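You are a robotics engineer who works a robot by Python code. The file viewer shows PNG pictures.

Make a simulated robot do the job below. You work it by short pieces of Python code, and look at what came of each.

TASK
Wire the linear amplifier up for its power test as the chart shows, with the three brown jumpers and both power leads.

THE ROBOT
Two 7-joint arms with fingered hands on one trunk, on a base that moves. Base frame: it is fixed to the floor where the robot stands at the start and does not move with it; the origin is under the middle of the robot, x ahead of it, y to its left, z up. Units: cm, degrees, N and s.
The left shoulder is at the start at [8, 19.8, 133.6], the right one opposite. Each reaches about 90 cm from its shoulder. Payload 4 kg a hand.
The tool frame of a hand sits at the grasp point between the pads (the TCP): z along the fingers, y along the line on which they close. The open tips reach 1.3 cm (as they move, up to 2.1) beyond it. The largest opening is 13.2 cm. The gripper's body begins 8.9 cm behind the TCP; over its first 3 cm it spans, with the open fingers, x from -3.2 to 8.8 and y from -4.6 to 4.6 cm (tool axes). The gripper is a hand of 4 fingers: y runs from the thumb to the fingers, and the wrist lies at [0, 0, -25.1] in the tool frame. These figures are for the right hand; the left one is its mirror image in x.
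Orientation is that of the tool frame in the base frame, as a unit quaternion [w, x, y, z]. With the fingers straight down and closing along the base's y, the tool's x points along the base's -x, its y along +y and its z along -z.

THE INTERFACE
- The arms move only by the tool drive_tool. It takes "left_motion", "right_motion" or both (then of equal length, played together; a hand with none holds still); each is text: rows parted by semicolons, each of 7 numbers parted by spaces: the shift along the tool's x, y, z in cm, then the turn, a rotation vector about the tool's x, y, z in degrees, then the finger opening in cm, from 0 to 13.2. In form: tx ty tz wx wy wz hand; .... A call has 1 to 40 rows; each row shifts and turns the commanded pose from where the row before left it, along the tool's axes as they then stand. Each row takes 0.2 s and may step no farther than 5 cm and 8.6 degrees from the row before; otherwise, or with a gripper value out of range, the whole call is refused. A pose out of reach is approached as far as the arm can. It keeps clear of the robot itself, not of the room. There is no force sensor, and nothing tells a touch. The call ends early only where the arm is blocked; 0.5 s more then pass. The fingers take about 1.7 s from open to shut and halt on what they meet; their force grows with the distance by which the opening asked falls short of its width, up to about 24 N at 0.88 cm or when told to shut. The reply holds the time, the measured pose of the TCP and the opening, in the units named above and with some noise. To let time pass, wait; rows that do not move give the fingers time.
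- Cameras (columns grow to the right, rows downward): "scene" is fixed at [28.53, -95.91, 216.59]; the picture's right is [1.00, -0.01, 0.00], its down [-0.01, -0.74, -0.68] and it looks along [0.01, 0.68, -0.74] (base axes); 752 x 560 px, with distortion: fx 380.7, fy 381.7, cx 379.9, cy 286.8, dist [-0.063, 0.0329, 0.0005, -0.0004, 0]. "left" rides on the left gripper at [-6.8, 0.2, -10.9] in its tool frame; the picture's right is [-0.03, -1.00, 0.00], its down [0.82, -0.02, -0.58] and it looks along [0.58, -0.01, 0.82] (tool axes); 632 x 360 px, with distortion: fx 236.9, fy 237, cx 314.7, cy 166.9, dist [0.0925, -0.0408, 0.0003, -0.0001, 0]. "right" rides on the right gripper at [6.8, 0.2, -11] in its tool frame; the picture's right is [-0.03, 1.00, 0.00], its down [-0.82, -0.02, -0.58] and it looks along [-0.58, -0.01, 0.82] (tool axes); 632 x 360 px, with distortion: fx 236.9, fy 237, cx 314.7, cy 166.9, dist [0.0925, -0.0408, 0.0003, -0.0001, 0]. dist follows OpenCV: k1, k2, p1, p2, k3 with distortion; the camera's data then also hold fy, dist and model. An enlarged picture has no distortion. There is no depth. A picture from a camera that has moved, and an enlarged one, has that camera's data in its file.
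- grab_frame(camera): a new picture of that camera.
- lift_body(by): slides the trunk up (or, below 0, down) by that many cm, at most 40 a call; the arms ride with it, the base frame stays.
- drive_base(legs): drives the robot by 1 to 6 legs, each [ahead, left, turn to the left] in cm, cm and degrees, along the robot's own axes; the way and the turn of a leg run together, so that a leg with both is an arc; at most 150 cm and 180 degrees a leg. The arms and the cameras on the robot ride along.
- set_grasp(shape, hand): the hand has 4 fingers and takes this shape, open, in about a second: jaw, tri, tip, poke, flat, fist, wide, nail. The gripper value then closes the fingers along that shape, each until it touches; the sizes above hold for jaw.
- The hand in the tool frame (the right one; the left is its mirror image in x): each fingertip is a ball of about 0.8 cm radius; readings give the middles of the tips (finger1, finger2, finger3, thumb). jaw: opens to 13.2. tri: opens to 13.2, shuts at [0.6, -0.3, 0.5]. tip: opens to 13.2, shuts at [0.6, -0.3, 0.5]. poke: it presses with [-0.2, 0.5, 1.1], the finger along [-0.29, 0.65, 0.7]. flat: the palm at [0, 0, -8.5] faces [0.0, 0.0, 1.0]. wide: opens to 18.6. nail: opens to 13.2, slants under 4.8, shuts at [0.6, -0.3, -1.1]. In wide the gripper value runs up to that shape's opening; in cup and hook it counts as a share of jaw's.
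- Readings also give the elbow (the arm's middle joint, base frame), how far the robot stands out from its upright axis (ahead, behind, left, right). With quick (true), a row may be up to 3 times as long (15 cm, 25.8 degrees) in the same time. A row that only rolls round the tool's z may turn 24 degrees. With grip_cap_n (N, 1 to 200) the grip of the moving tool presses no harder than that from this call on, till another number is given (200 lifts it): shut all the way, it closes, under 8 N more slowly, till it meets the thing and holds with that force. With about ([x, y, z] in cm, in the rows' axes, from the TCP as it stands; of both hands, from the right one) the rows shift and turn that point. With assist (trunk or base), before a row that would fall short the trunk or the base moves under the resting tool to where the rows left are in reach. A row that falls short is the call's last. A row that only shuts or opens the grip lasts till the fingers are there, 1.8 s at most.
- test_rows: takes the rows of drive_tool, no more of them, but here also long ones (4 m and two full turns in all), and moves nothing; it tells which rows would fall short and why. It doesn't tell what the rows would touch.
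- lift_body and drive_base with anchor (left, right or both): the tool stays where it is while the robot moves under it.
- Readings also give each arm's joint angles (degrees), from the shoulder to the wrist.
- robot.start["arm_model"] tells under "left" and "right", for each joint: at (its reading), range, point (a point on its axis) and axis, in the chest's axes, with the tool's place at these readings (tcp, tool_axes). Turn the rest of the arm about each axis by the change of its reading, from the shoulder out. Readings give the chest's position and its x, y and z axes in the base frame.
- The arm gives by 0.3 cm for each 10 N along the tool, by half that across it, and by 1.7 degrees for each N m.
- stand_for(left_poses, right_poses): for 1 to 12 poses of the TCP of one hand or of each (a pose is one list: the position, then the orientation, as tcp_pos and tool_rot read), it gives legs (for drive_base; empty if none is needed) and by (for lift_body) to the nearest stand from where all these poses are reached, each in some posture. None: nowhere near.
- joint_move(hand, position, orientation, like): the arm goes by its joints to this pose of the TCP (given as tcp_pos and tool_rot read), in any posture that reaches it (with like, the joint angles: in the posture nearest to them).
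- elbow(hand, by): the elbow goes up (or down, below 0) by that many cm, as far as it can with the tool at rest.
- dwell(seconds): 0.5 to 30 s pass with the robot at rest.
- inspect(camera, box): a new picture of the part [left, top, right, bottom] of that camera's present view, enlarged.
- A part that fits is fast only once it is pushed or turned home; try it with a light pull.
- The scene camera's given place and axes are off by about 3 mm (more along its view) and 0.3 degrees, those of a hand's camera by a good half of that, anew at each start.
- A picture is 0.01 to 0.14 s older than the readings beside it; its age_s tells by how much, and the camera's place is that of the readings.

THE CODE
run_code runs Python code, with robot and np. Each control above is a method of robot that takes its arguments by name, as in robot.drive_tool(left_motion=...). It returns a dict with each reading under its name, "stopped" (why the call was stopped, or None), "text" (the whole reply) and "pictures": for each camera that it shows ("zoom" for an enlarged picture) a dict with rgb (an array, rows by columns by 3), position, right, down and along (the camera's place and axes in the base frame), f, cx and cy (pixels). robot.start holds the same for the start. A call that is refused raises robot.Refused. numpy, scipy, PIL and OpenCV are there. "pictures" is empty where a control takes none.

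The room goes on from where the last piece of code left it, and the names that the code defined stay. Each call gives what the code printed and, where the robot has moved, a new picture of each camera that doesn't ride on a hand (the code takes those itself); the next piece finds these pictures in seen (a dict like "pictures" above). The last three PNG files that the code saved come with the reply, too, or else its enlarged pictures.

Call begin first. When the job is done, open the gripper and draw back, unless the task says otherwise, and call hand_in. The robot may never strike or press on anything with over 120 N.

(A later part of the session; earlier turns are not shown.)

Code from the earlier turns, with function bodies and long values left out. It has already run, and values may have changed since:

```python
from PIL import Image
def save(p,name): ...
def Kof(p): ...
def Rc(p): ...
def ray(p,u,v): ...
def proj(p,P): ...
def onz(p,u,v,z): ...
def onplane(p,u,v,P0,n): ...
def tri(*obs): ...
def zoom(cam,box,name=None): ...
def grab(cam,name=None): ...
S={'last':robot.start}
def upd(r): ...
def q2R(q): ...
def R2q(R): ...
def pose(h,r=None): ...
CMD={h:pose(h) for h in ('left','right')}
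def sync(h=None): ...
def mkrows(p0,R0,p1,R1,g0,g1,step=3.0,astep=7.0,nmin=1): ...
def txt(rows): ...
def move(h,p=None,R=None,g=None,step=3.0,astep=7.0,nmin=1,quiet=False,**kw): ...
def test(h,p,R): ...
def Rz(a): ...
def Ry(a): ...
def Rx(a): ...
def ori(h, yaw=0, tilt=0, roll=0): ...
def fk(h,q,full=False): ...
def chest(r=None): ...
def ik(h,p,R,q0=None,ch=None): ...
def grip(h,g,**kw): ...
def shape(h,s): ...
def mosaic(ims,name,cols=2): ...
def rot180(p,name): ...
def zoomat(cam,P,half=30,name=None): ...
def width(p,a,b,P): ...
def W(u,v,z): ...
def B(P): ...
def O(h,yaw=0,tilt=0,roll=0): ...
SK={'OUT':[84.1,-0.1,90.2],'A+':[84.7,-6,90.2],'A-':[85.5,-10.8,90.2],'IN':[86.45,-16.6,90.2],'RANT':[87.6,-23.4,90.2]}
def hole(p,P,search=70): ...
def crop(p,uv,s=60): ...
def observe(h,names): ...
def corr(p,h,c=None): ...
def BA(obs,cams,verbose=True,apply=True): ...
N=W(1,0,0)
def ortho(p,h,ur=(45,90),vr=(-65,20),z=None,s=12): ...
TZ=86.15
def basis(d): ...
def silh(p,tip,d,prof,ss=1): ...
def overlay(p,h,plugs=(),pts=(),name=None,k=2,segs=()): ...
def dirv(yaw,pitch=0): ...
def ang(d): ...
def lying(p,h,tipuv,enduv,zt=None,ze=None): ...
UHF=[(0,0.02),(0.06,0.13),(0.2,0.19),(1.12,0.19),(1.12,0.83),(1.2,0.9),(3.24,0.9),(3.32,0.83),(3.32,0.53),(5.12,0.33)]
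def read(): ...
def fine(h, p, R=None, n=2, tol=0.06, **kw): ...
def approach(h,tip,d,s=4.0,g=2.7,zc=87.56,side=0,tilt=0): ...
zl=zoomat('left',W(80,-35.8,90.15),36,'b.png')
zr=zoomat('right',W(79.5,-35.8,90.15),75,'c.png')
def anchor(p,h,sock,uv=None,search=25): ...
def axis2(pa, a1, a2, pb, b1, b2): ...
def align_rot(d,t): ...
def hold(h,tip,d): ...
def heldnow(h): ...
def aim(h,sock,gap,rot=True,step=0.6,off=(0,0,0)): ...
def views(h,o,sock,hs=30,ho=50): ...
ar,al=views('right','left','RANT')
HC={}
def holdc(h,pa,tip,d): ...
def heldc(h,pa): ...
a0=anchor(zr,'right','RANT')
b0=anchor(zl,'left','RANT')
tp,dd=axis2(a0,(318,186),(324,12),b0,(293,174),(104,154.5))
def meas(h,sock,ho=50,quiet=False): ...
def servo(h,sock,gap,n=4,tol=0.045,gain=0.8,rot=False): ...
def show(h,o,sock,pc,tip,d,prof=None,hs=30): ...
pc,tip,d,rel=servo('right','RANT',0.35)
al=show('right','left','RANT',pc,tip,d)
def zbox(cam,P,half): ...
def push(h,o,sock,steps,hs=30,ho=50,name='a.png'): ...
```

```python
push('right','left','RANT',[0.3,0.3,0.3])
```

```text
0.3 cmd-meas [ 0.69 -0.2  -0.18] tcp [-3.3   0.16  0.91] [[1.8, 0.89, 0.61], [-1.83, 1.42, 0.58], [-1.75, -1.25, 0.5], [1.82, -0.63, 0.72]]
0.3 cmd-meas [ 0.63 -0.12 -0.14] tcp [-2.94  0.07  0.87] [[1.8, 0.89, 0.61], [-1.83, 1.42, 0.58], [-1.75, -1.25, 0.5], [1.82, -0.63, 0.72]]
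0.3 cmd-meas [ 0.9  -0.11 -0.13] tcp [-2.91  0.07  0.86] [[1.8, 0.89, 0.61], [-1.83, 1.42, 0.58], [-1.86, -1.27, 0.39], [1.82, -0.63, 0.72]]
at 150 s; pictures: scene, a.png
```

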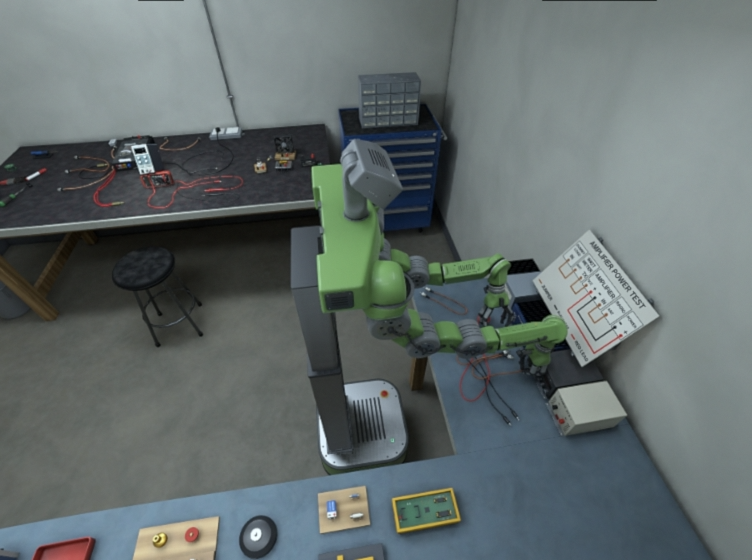

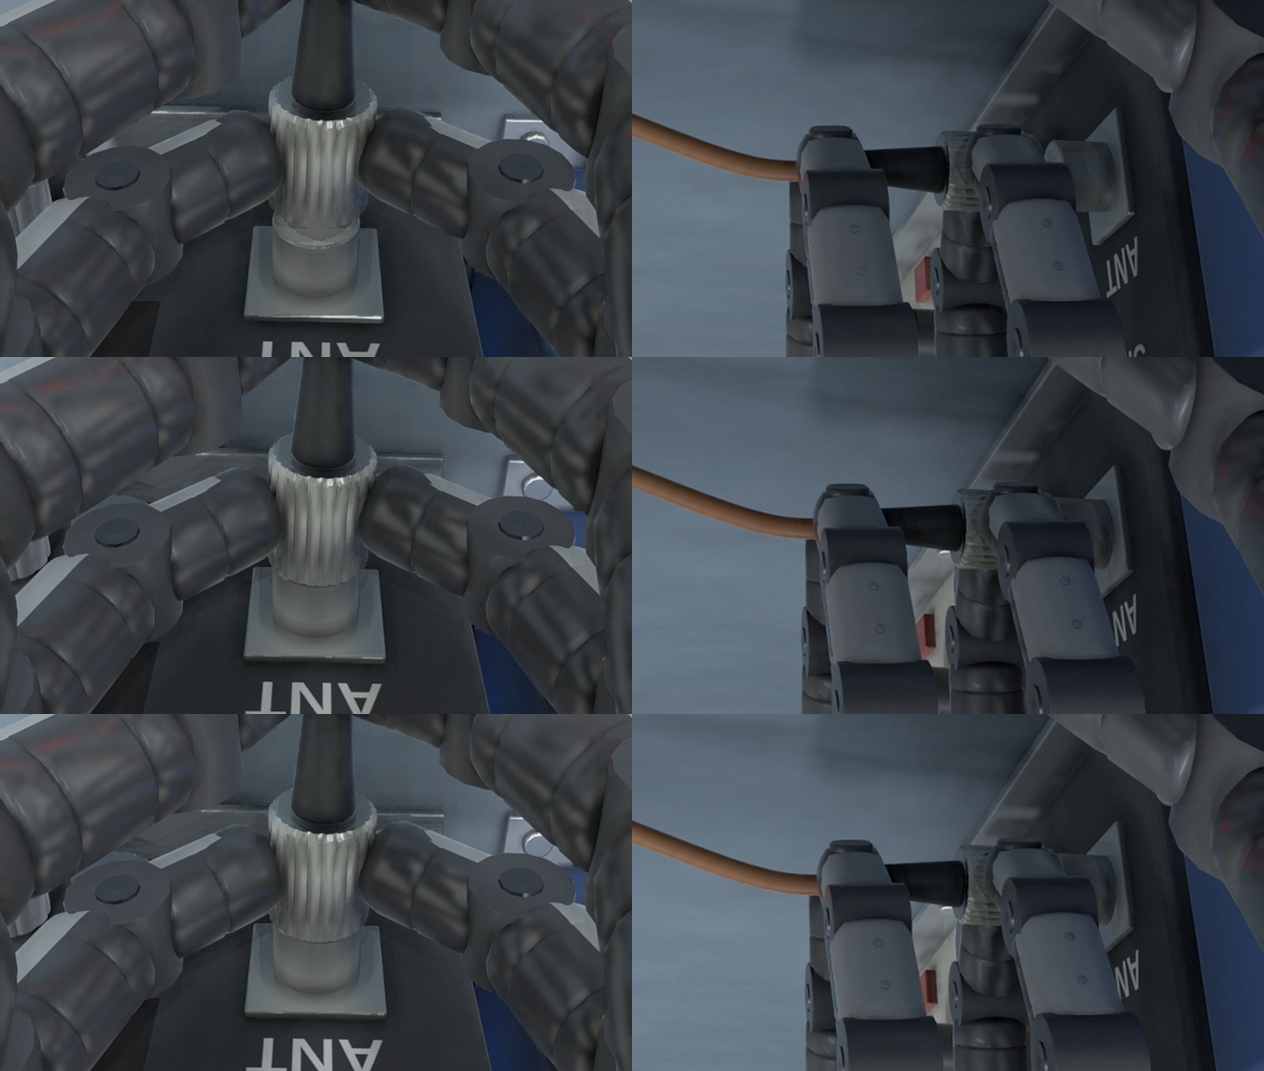

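```python
push('right','left','RANT',[-0.6,-0.15,-0.15])
```

```text
-0.6 cmd-meas [ 0.37 -0.06 -0.19] tcp [-2.99  0.02  0.92] [[1.8, 0.89, 0.61], [-1.83, 1.42, 0.58], [-1.82, -1.3, 0.46], [1.82, -0.63, 0.72]]
-0.15 cmd-meas [ 0.24 -0.07 -0.24] tcp [-3.01  0.02  0.97] [[1.8, 0.89, 0.61], [-1.83, 1.42, 0.58], [-1.82, -1.3, 0.46], [1.82, -0.63, 0.72]]
-0.15 cmd-meas [ 0.04 -0.17 -0.4 ] tcp [-2.95  0.13  1.13] [[1.8, 0.89, 0.61], [-1.83, 1.42, 0.58], [-1.82, -1.3, 0.46], [1.82, -0.63, 0.72]]
at 153 s; pictures: scene, a.png
```

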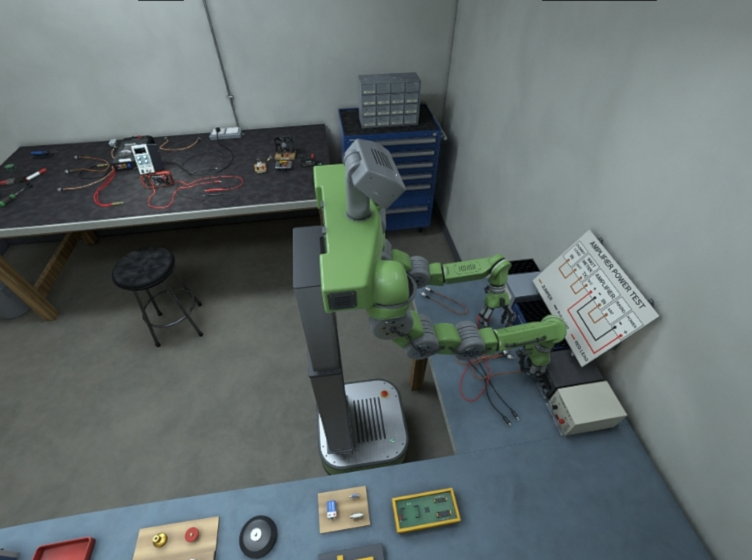

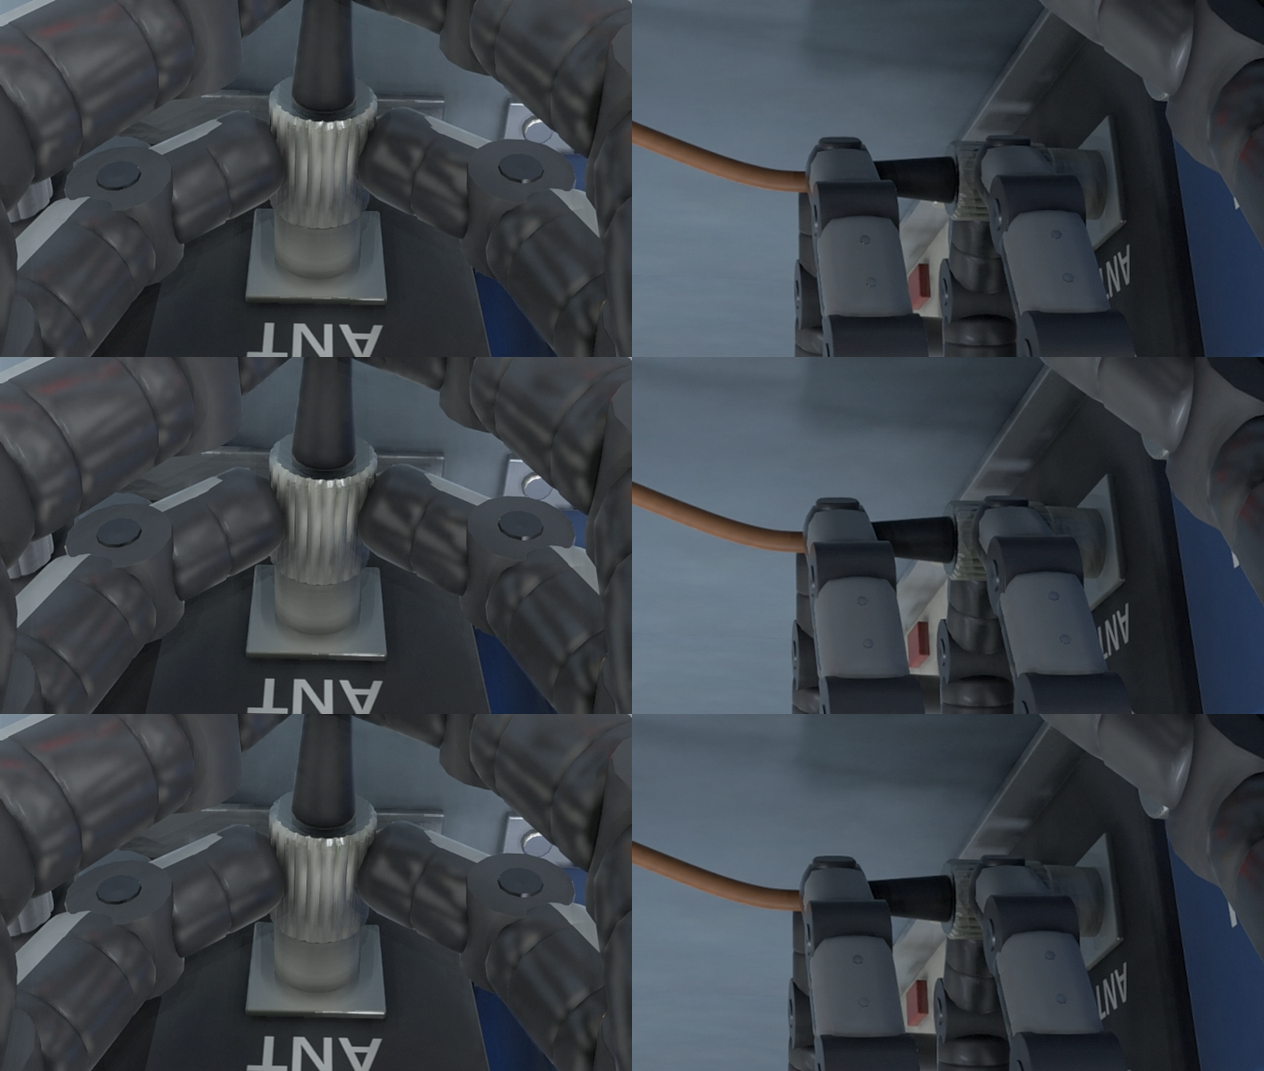

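```python
move('right',CMD['right'][0]+0.4*N,step=0.15)
def release(h,g=3.0,up=5,back=2.0):
    grip(h,1.2);grip(h,g)
    p,R=CMD[h]
    move(h,p-0.8*N+[0,0,0.3],step=0.5,quiet=True)
    move(h,p-back*N+[0,0,up],step=1.0,quiet=True);read()
release('right')
def seated(cam,sock,prof=None,pin=1.12,half=30,name='a.png'):
    z=zoomat(cam,SK[sock]-1.5*N,half)
    return overlay(z,cam,[(SK[sock]+pin*N,N,prof or UHF)],[],name)
seated('left','RANT',name='a.png');grab('right','b.png');
```

```text
right at [ 86.18 -23.63  91.27] err [-0.42  0.15  0.38] rot err [-0.14 -0.22  0.24] w 0.01 t 154.0
right width 1.24 tips [[1.83, 1.33, 0.54], [-1.8, 1.46, 0.59], [-1.79, -1.65, 0.59], [1.94, -1.41, 0.45]]
right width 2.99 tips [[1.73, 2.16, 0.48], [-1.82, 2.46, 0.48], [-1.85, -2.28, 0.53], [1.88, -2.31, 0.39]]
at 158 s; pictures: scene, a.png, b.png
```

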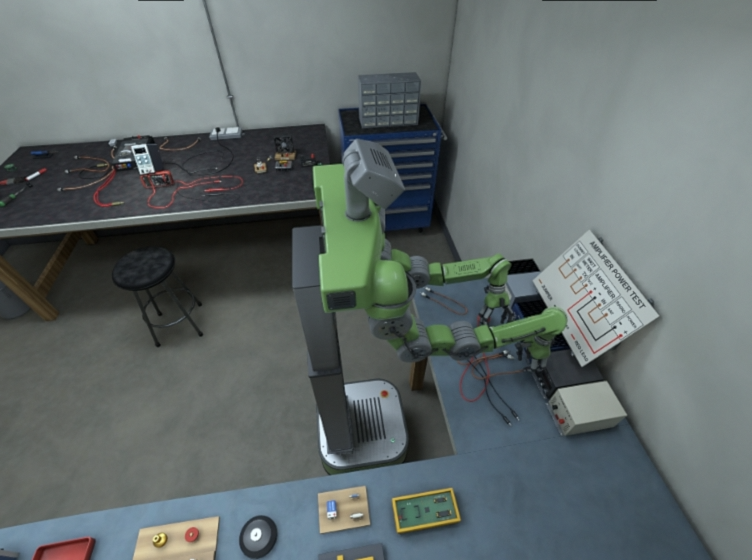

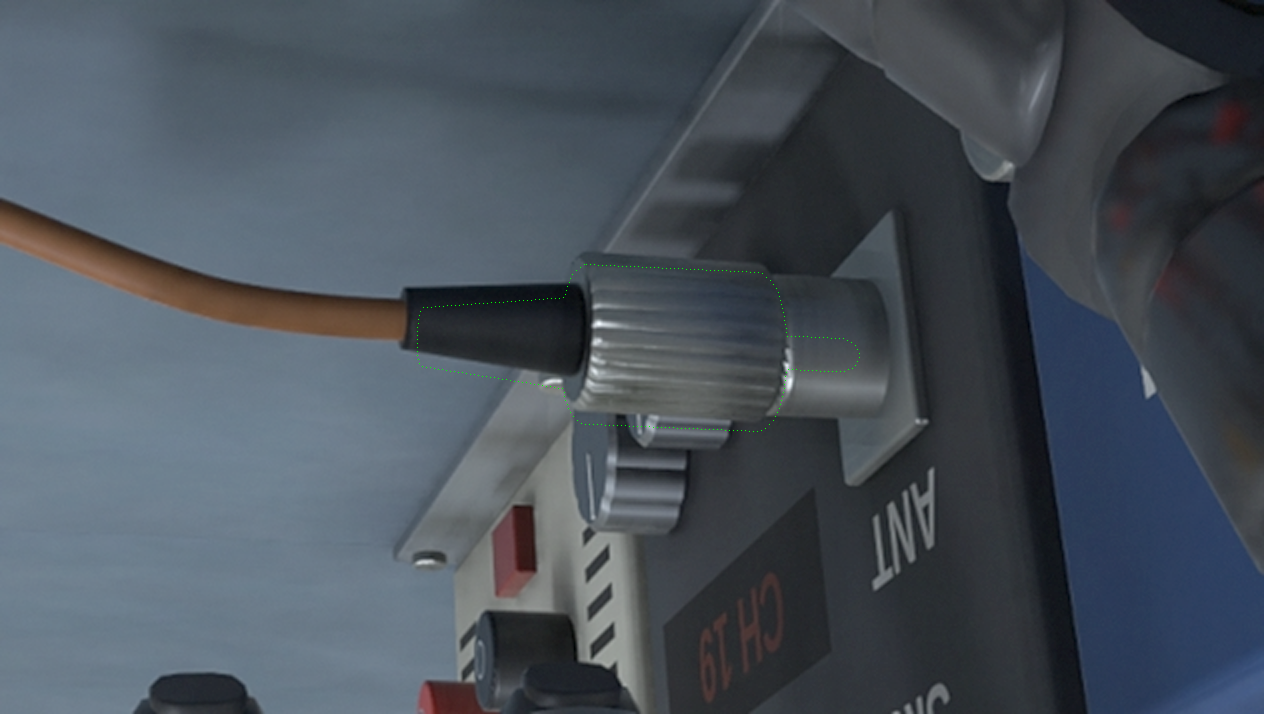

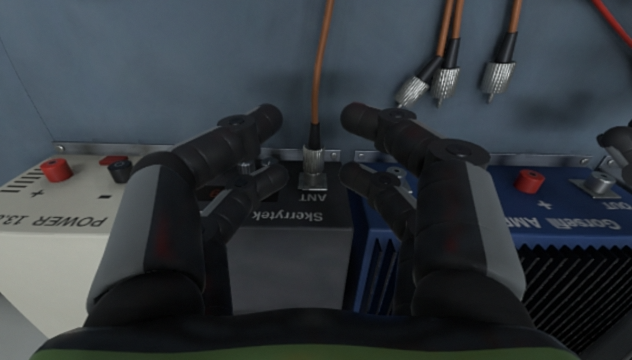

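```python
move('left',W(72,-4,102),O('left',-85,20))
move('right',W(66,-28,102),O('right',0,0),g=13.2)
read()
fr=grab('right')
Image.fromarray(ortho(fr,'right',ur=(55,90),vr=(-60,0),s=20)).save('a.png')
z1=zoomat('right',W(76,-27,87),45,'b.png')
```

```text
left at [ 71.62   6.46 102.  ] err [-0.21  0.15  0.  ] rot err [-0.24 -0.11 -0.07] w 6.04 t 159.9
right at [ 68.84 -18.18 102.19] err [-0.48  0.12  0.19] rot err [ 0.24 -0.1  -0.05] w 13.15 t 161.6
at 162 s; pictures: scene, a.png, b.png
```

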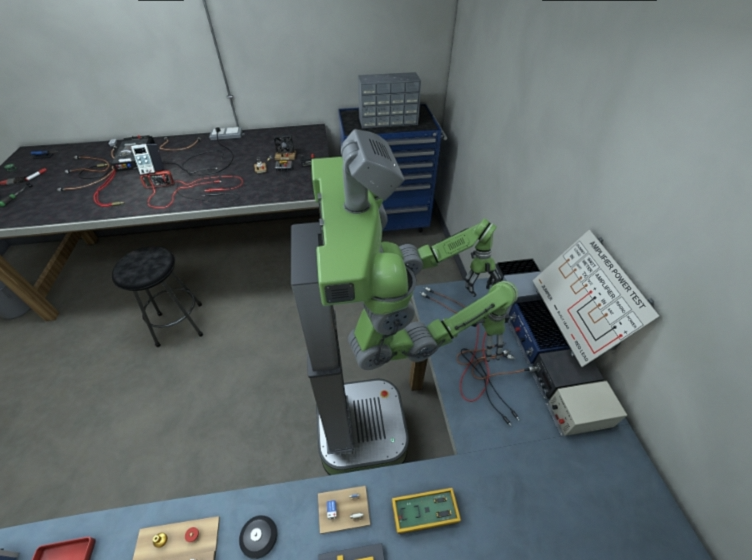

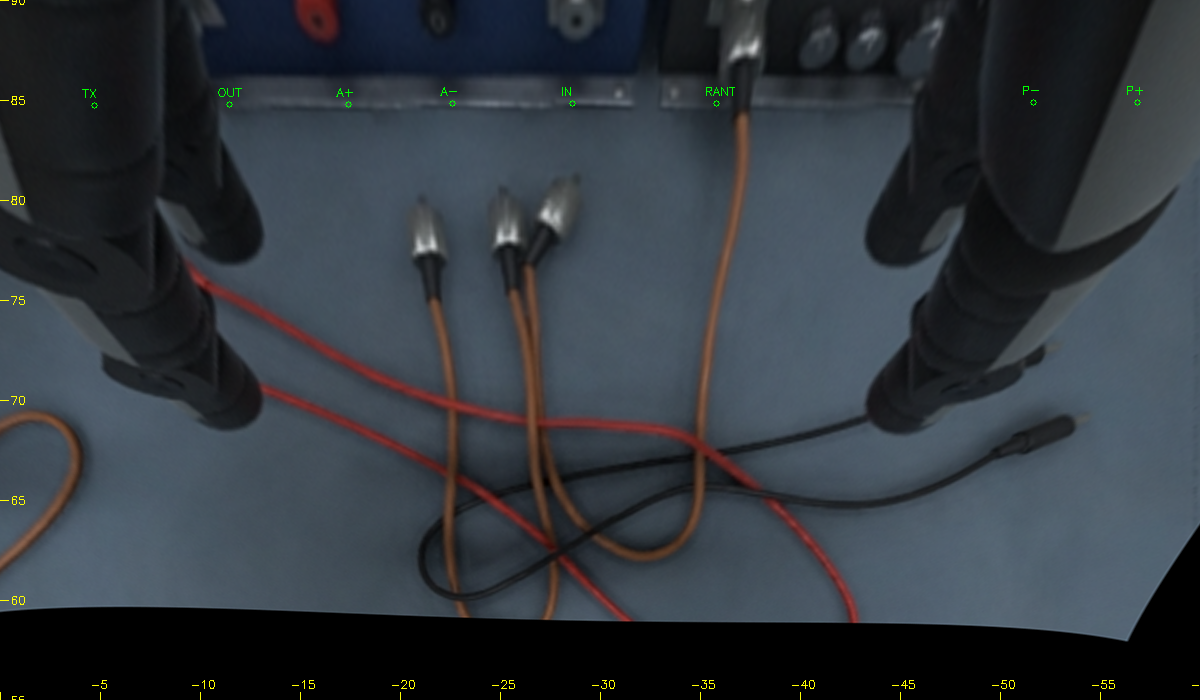

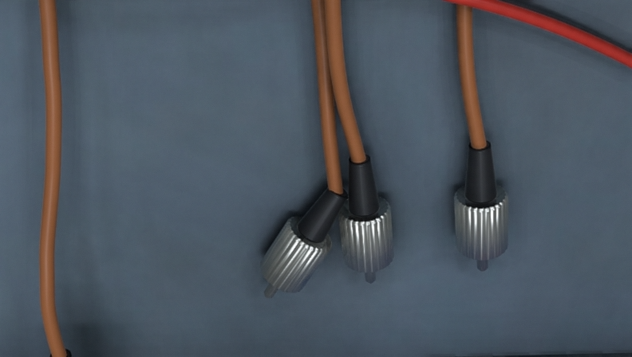

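```python
t3,d3=lying(z1,'right',(268,296),(336,194))
t2,d2=lying(z1,'right',(371,281),(360,160))
t1,d1=lying(z1,'right',(482,269),(480,146))
overlay(z1,'right',[(t1,d1,UHF),(t2,d2,UHF),(t3,d3,UHF)],name='c.png')
r=shape('right','poke');print(r['right_fingertips'],r['right_width'])
grab('right','a.png')
print(test('left',W(66,0,104),O('left',-90,30)))
zoomat('left',pose('right')[0]+[0,0,3],70,'b.png');
```

```text
tip [ 80.83 -28.78  87.07] len 5.02 yaw,pitch (np.float64(-28.8), np.float64(0.0))
tip [ 80.23 -25.08  87.07] len 5.15 yaw,pitch (np.float64(5.6), np.float64(0.0))
tip [ 79.79 -21.17  87.07] len 5.15 yaw,pitch (np.float64(6.2), np.float64(0.0))
[[1.75, 0.92, -3.13], [-1.78, 0.97, -3.13], [-1.77, -0.96, -3.05], [0.05, 0.12, 0.62]] 0.0
every row is in reach
left fingertips at the last pose, as now bent (base frame): [[61.3, 10.2, 102.7], [61.8, 7.1, 104.5], [69.3, 8.2, 104.5], [68.8, 11.3, 102.7]]
at 164 s; pictures: scene, c.png, a.png, b.png
```

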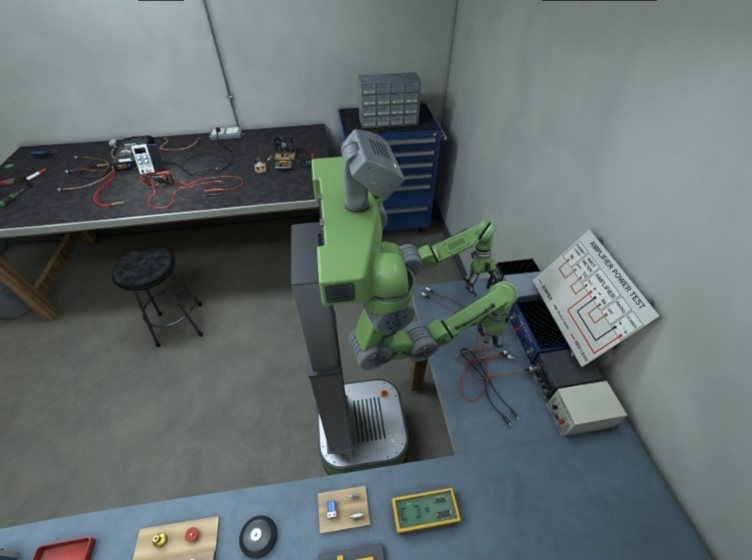

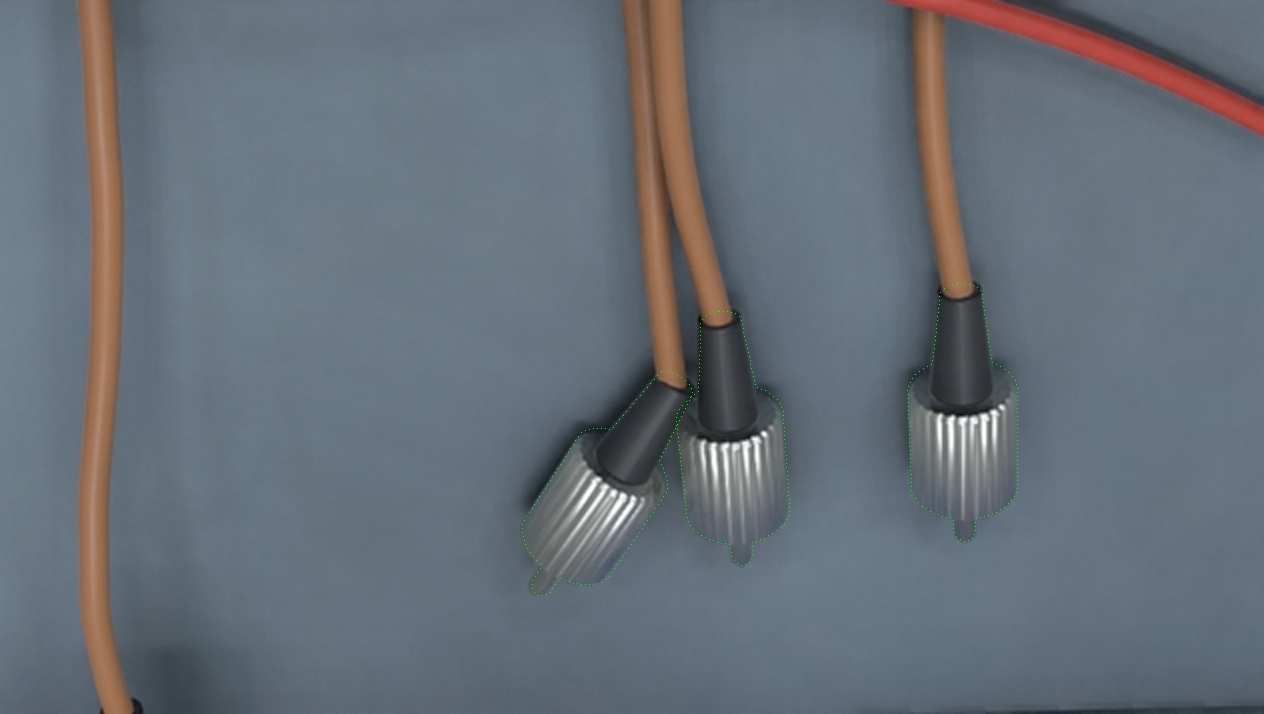

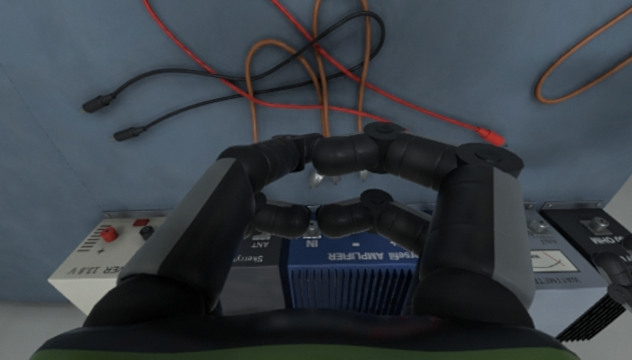

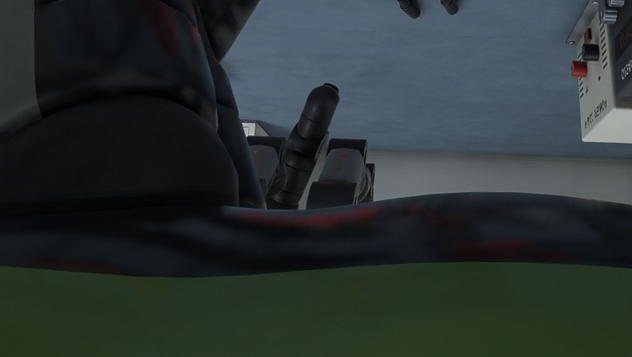

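```python
shape('right','jaw');grip('right',2.4,grip_cap_n=20)
Rg=O('right',-29,30);C=t3-1.7*d3;C[2]=TZ+0.9
Pg=C-Rg@np.array([1.8,0,0.5])
print(B(Pg),test('right',Pg+[0,0,3],Rg))
move('right',Pg+[0,0,6]-2*N,Rg)
move('right',Pg+[0,0,2.2],Rg,step=1.5);read()
z1=zoomat('right',t3-1.0*d3,60)
pm,Rm=pose('right')
overlay(z1,'right',[(t2,d2,UHF),(t3,d3,UHF)],[pm+Rm@np.array(t)-[0,0,2.2] for t in S['last']['right_fingertips']],name='a.png');
```

```text
right width 2.43 tips [[1.82, 2.01, 0.46], [-1.82, 1.97, 0.43], [-1.81, -2.02, 0.51], [1.92, -2.15, 0.55]]
[ 80.49 -28.6   88.38] every row is in reach
right fingertips at the last pose, as now bent (base frame): [[83.0, -14.4, 90.3], [85.9, -15.5, 92.1], [84.5, -19.3, 92.1], [81.4, -18.2, 90.2]]
right at [ 81.6  -17.17  94.78] err [-0.16 -0.06  0.4 ] rot err [ 0.22  0.02 -0.02] w 2.39 t 169.2
right at [ 83.68 -16.62  90.83] err [-0.06  0.21  0.25] rot err [ 0.11  0.04 -0.05] w 2.39 t 170.2
at 171 s; pictures: scene, a.png
```

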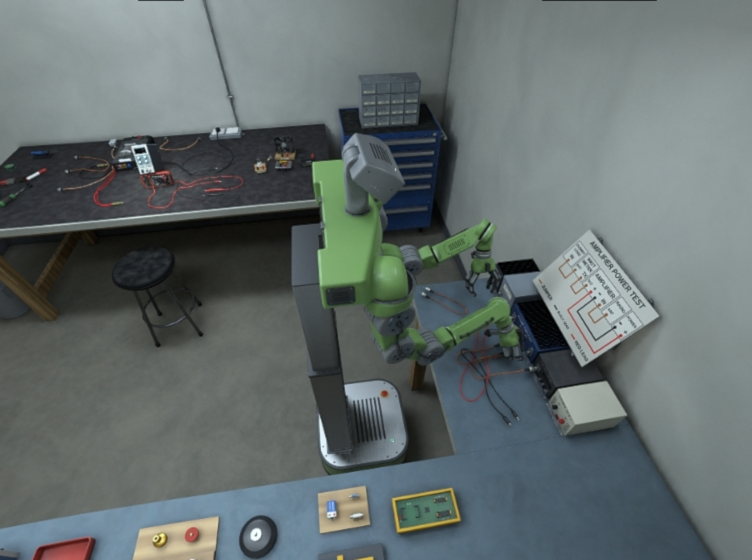

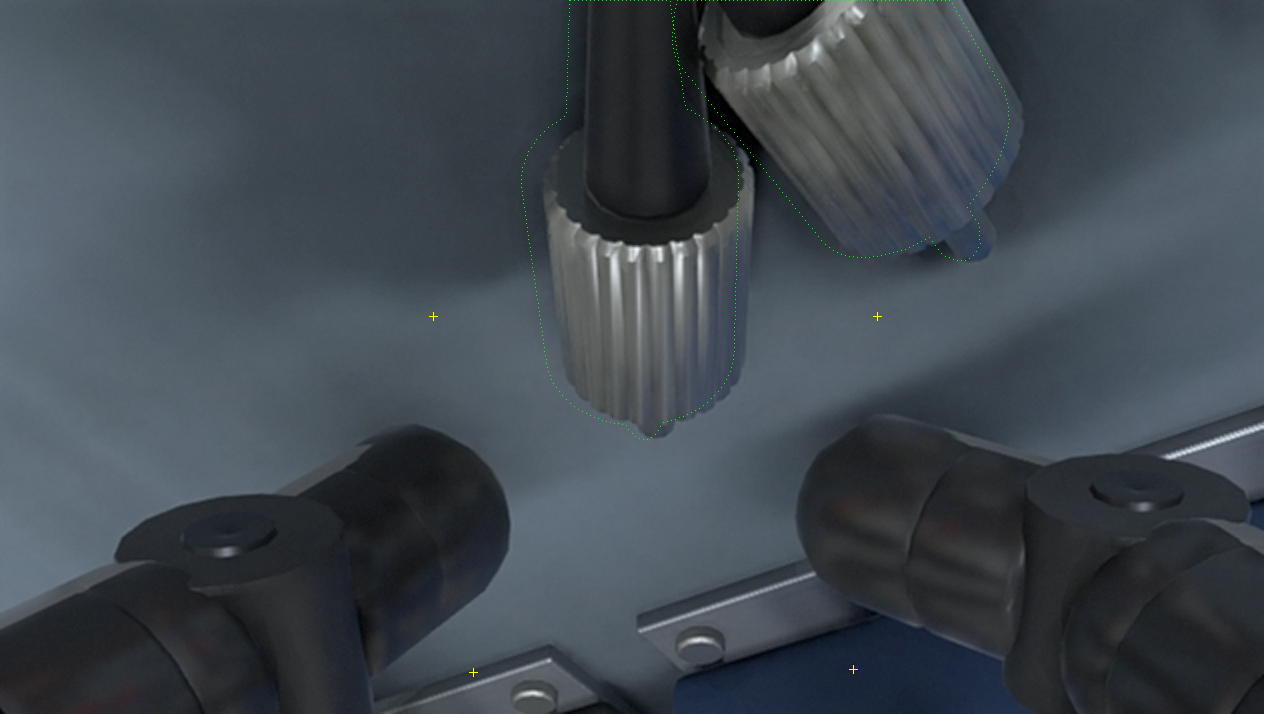

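```python
move('right',CMD['right'][0]-[0,0,2.35],step=0.5);read();print(S['last']['right_fingertips'])
a=zoomat('right',t3-1.0*d3,60)
grip('right',0.8,grip_cap_n=8)
b=zoomat('right',t3-1.0*d3,60)
mosaic([a['rgb'],b['rgb']],'a.png')
```

```text
right at [ 83.67 -16.81  88.55] err [-0.07  0.02  0.32] rot err [ 0.44 -0.13 -0.07] w 2.39 t 172.1
[[1.82, 2.01, 0.46], [-1.82, 1.97, 0.43], [-1.81, -2.02, 0.51], [1.9, -2.01, 0.51]]
right width 1.19 tips [[1.78, 1.45, 0.47], [-1.78, 0.81, 0.28], [-1.89, -0.77, 0.22], [1.87, -1.43, 0.48]]
at 174 s; pictures: scene, a.png
```

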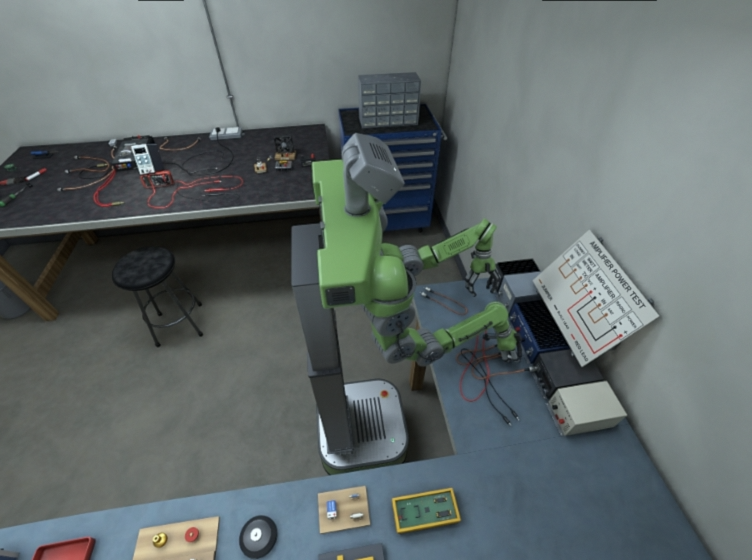

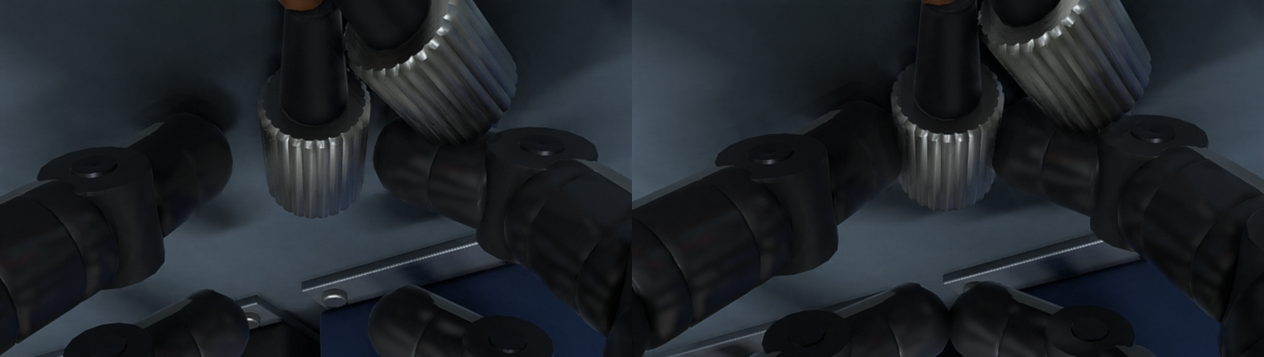

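```python
f=corr(grab('right','a.png'),'right');pm,Rm=pose('right')
def toolpt(f,uv,x):
    P=onplane(f,*uv,pm+Rm@np.array([x,0,0]),Rm[:,0]);return Rm.T@(P-pm)
for uv,x in [((385,115),2.75),((447,150),2.9),((375,180),-0.85),((243,120),2.75),((180,150),2.6),((252,180),-0.85)]: print(uv,toolpt(f,uv,x))
def fingers(P,R,wf=1.4,wr=1.0):
    pts=[]
    for x,w in ((1.8,wr),(-1.8,wf)):
        for s in (1,-1):
            ch=np.array([[x,s*w,0.5],[x,s*(w+1.7),-0.9],[x,s*(w*0.6+3.9),-3.4],[x,s*4,-8.5]])
            for a,b in zip(ch[:-1],ch[1:]): pts+=list(np.linspace(a,b,8))
    return P+np.array(pts)@R.T
def clear(P,R,socks,**k):
    F=fingers(P,R,**k);out={}
    for s in socks:
        ax=np.array([SK[s]-t*N for t in np.linspace(-1.4,5,14)]);rad=np.array([0.9 if t<2.3 else 0.5 for t in np.linspace(-1.4,5,14)])
        out[s]=round(float((np.linalg.norm(F[:,None]-ax[None],axis=2)-rad-1.0).min()),2)
    return out
for pu,pv,yaw in [(79.3,-27.95,-29),(78.6,-30.7,-20),(77.5,-30.5,-29),(76.5,-30.5,-20),(76,-30.5,-15),(76.5,-31,-29)]:
    R=O('right',yaw,30);P=W(pu,pv,87.2)-R@np.array([1.8,0,.5]);print(pu,pv,yaw,clear(P,R,['RANT'],wf=.8,wr=1.45),clear(P,R,['RANT'],wf=2.2,wr=2.2))
```

```text
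(385, 115) [ 2.75  3.1  -1.11]
(447, 150) [ 2.9   4.23 -4.35]
(375, 180) [-0.85  3.13 -1.13]
(243, 120) [ 2.75 -3.05 -1.34]
(180, 150) [ 2.6  -4.76 -3.53]
(252, 180) [-0.85 -3.38 -0.95]
79.3 -27.95 -29 {'RANT': 2.71} {'RANT': 1.8}
78.6 -30.7 -20 {'RANT': 0.25} {'RANT': -0.79}
77.5 -30.5 -29 {'RANT': 0.94} {'RANT': 0.5}
76.5 -30.5 -20 {'RANT': 1.39} {'RANT': 0.9}
76 -30.5 -15 {'RANT': 1.64} {'RANT': 1.1}
76.5 -31 -29 {'RANT': 1.22} {'RANT': 0.96}
at 174 s; pictures: a.png
```

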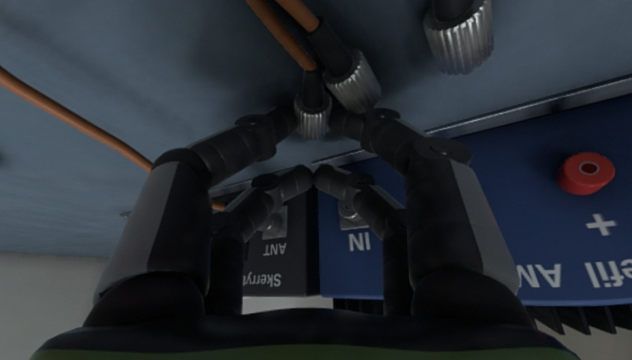

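```python
p,R=CMD['right'];C0=p+R@np.array([1.8,0,.5])
def about(h,C,R,pt,**k): return move(h,C-R@np.array(pt),R,**k)
about('right',C0+W(-0.6,-1.6,0.25),R,[1.8,0,.5],step=0.4)
about('right',C0+W(-1.7,-2.6,0.2),O('right',-23,30),[1.8,0,.5],step=0.4,astep=2)
move('right',CMD['right'][0]-[0,0,0.25]);grip('right',2.4)
move('right',CMD['right'][0]+W(-0.5,0.2,4),step=0.8)
move('right',W(75,-29,93),O('right',-15,0));read()
z1=zoomat('right',W(76,-27,87),70,'a.png');grab('right','b.png');
```

```text
right at [ 83.27 -18.41  88.75] err [-0.11  0.09  0.27] rot err [ 0.25  0.02 -0.13] w 1.23 t 175.5
right at [ 82.23 -19.67  88.53] err [-0.24 -0.16  0.1 ] rot err [ 0.16 -0.31 -0.14] w 1.23 t 176.7
right at [ 82.32 -19.53  88.43] err [-0.15 -0.02  0.25] rot err [ 0.17 -0.2  -0.14] w 1.23 t 177.2
right width 2.63 tips [[1.85, 2.29, 0.5], [-1.82, 1.66, 0.4], [-1.83, -1.68, 0.43], [1.84, -2.14, 0.59]]
right at [ 81.92 -19.37  92.44] err [-0.03  0.02  0.26] rot err [ 0.17 -0.2  -0.14] w 2.44 t 180.3
right at [ 78.2  -17.84  93.18] err [-0.17  0.17  0.18] rot err [ 0.21 -0.36 -0.31] w 2.44 t 181.7
at 182 s; pictures: scene, a.png, b.png
```

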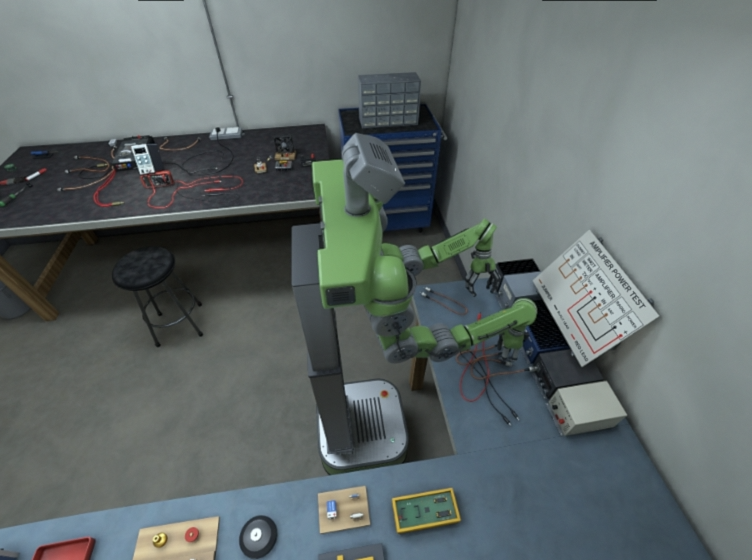

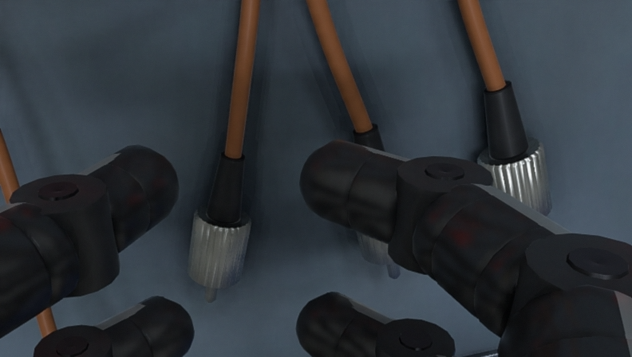

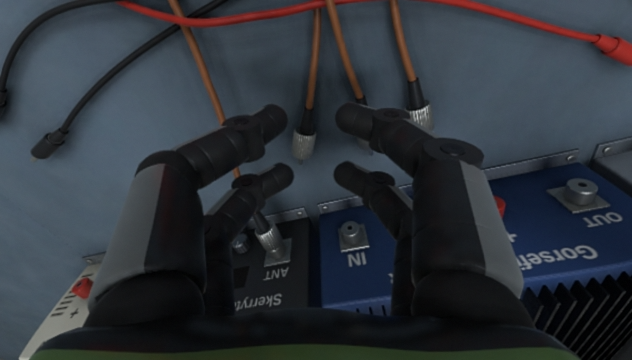

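```python
t3,d3=lying(z1,'right',(211,300),(234,156))
overlay(z1,'right',[(t3,d3,UHF)],name='a.png')
Pg=approach('right',t3,d3,g=2.5,zc=87.5,side=-0.05)
z2=zoomat('right',t3-3.5*d3,60,'b.png')
print(S['last']['right_fingertips'])
```

```text
tip [ 79.02 -31.47  87.07] len 5.09 yaw,pitch (np.float64(-25.8), np.float64(0.0))
right fine err [ 0.17 -0.03  0.08]
right fine err [-0.   -0.1  -0.02]
right fine err [ 0.06 -0.04  0.26]
[[1.71, 1.99, 0.49], [-1.8, 2.0, 0.66], [-1.82, -2.08, 0.54], [1.72, -1.99, 0.48]]
at 187 s; pictures: scene, a.png, b.png
```

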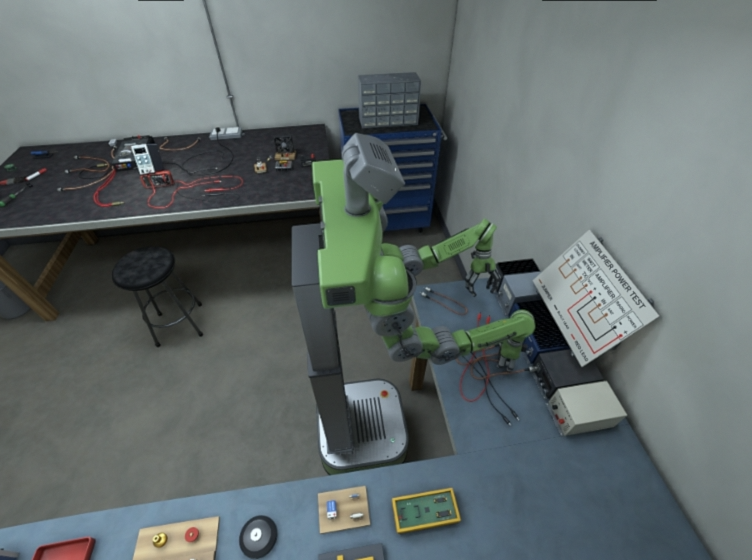

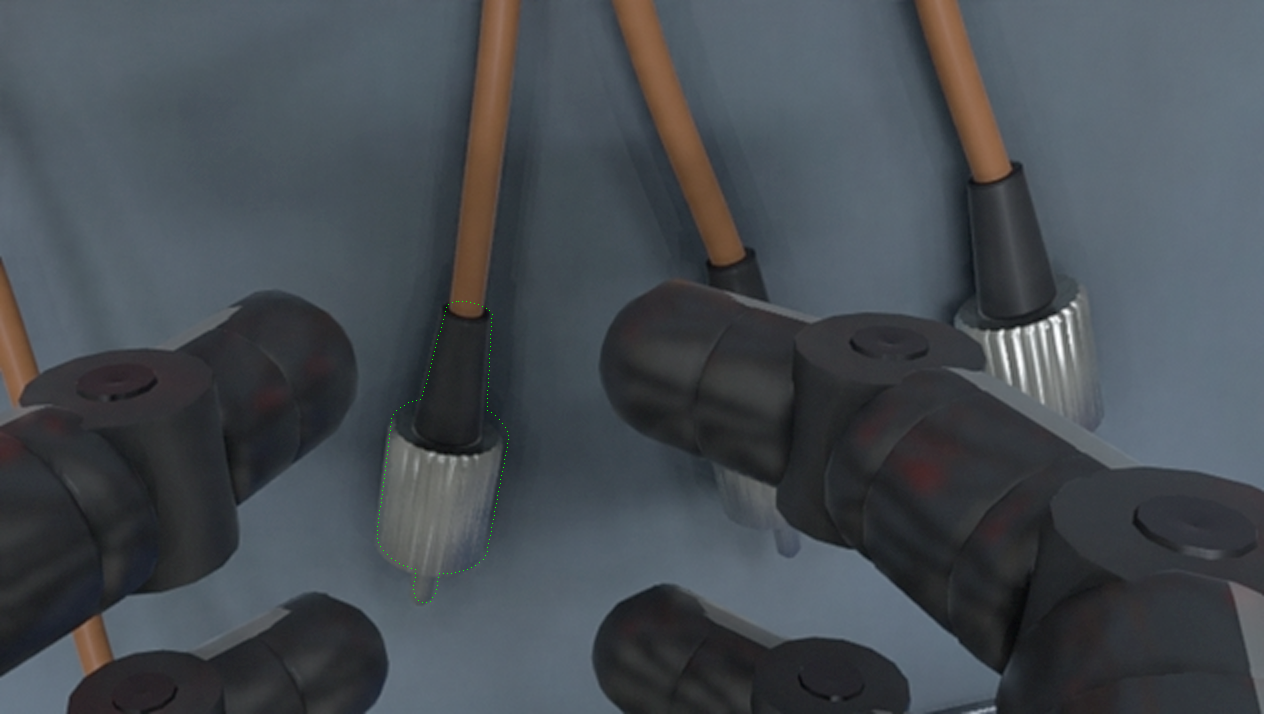

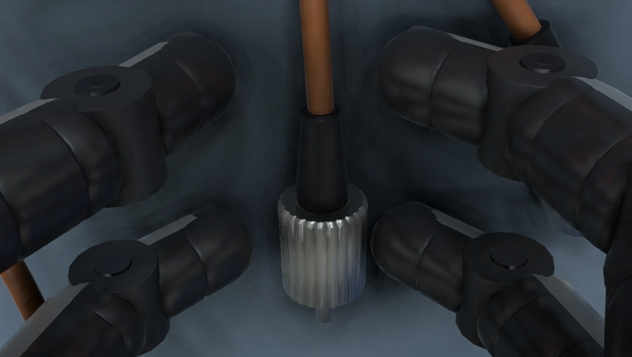

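```python
print(CMD['right'][0])
def close(h,z=87.32,dy=0,cap=20):
    p,R=CMD[h];q=p+R[:,1]*dy;q[2]=z
    move(h,q,step=0.3)
    grip(h,0,grip_cap_n=7);grip(h,0,grip_cap_n=cap);read()
close('right',dy=0.1)
zoomat('right',t3-3.5*d3,60,'c.png')
move('right',CMD['right'][0]+W(0,1.0,3.4),step=0.6)
move('right',SK['IN']+W(-8.0,0,0.55),O('right',0,0),step=0.8,astep=4)
move('left',W(77,-9,94),O('left',-85,25));read()
print(S['last']['right_fingertips'])
zl=zoomat('left',SK['IN']-4.5*N,36,'b.png')
zr=zoomat('right',SK['IN']-5*N,70,'a.png')
```

```text
[ 79.   -18.8   87.53]
right at [ 78.84 -18.72  87.49] err [-0.19 -0.02  0.17] rot err [ 0.08 -0.24 -0.23] w 2.44 t 187.4
right width 0.15 tips [[1.82, 0.83, 0.7], [-1.86, 1.47, 0.45], [-1.9, -1.58, 0.5], [1.91, -1.01, 0.75]]
right width 0.21 tips [[1.81, 0.68, 0.64], [-1.77, 1.27, 0.4], [-1.8, -1.35, 0.44], [1.87, -0.83, 0.54]]
right at [ 78.71 -17.75  90.91] err [-0.18 -0.04  0.19] rot err [ 0.08 -0.24 -0.23] w 0.24 t 192.5
right at [ 80.01 -17.55  90.9 ] err [-0.13 -0.16  0.2 ] rot err [ 0.01 -0.11  0.18] w 0.24 t 194.4
left at [77.32  1.89 93.96] err [-0.18 -0.18 -0.04] rot err [ 0.27  0.02 -0.14] w 6.04 t 195.7
[[1.81, 0.68, 0.64], [-1.85, 1.38, 0.52], [-1.8, -1.35, 0.44], [1.87, -0.83, 0.54]]
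at 196 s; pictures: scene, c.png, b.png, a.png
```

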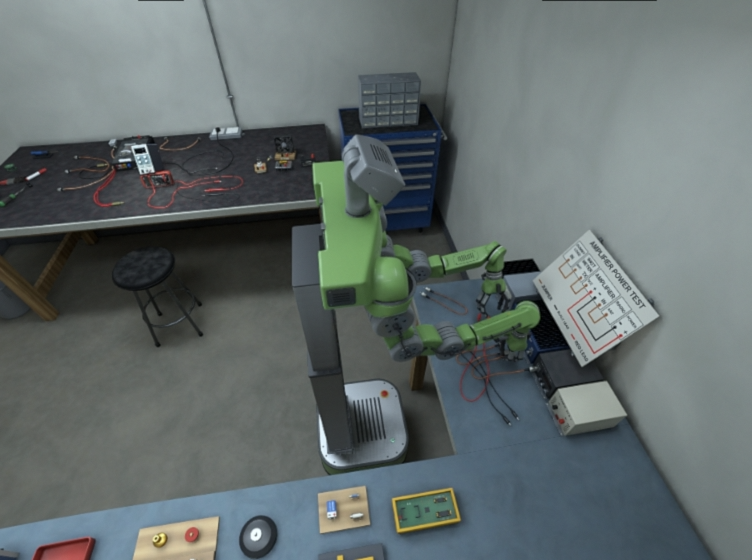

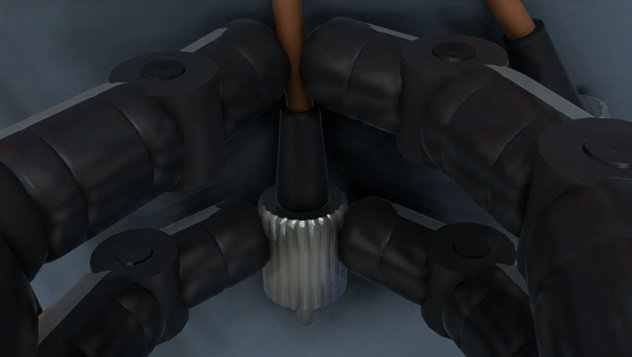

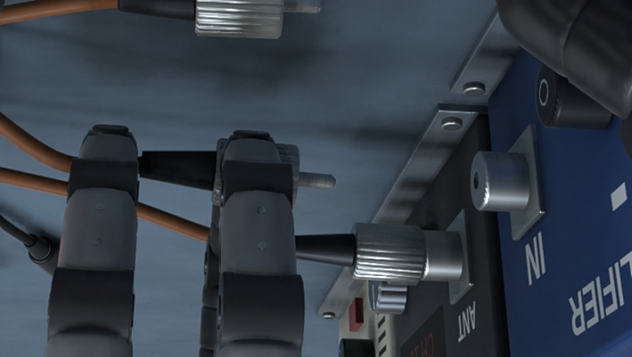

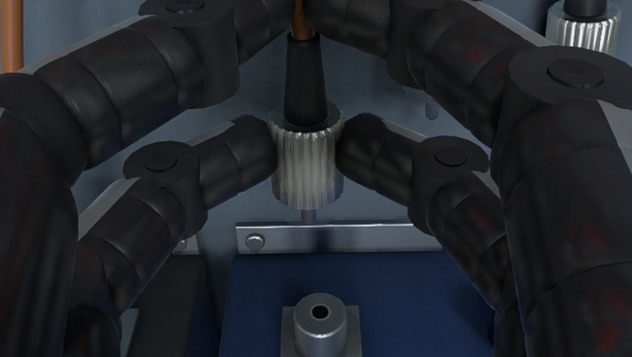

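```python
def fitheld(h,o,sock,zo,zs,a1,a2,b1,b2,prof=None):
    a=anchor(zo,h,sock);b=anchor(zs,o,sock)
    tip,d=axis2(a,a1,a2,b,b1,b2);holdc(h,a,tip,d)
    print('rel',B(tip-SK[sock]),ang(d));pm,Rm=pose(h);print('in tool',Rm.T@(tip-pm))
    overlay(a,'none',[(tip,d,prof or UHF)],[SK[sock]],'a.png');overlay(b,'none',[(tip,d,prof or UHF)],[SK[sock]],'b.png',segs=[(SK[sock],SK[sock]-12*N)])
fitheld('right','left','IN',zr,zl,(309,224),(303.5,36),(335.5,182.5),(142,164.5))
```

```text
right hole [319.9 311.6] score 6.6 shift [0.02 0.   0.02]
left hole [475.6 181. ] score 2.2 shift [0.13 0.   0.11]
rel [-3.84 -0.24  0.13] (np.float64(0.0), np.float64(2.9))
in tool [-4.26 -0.15  0.63]
at 196 s; pictures: a.png, b.png
```

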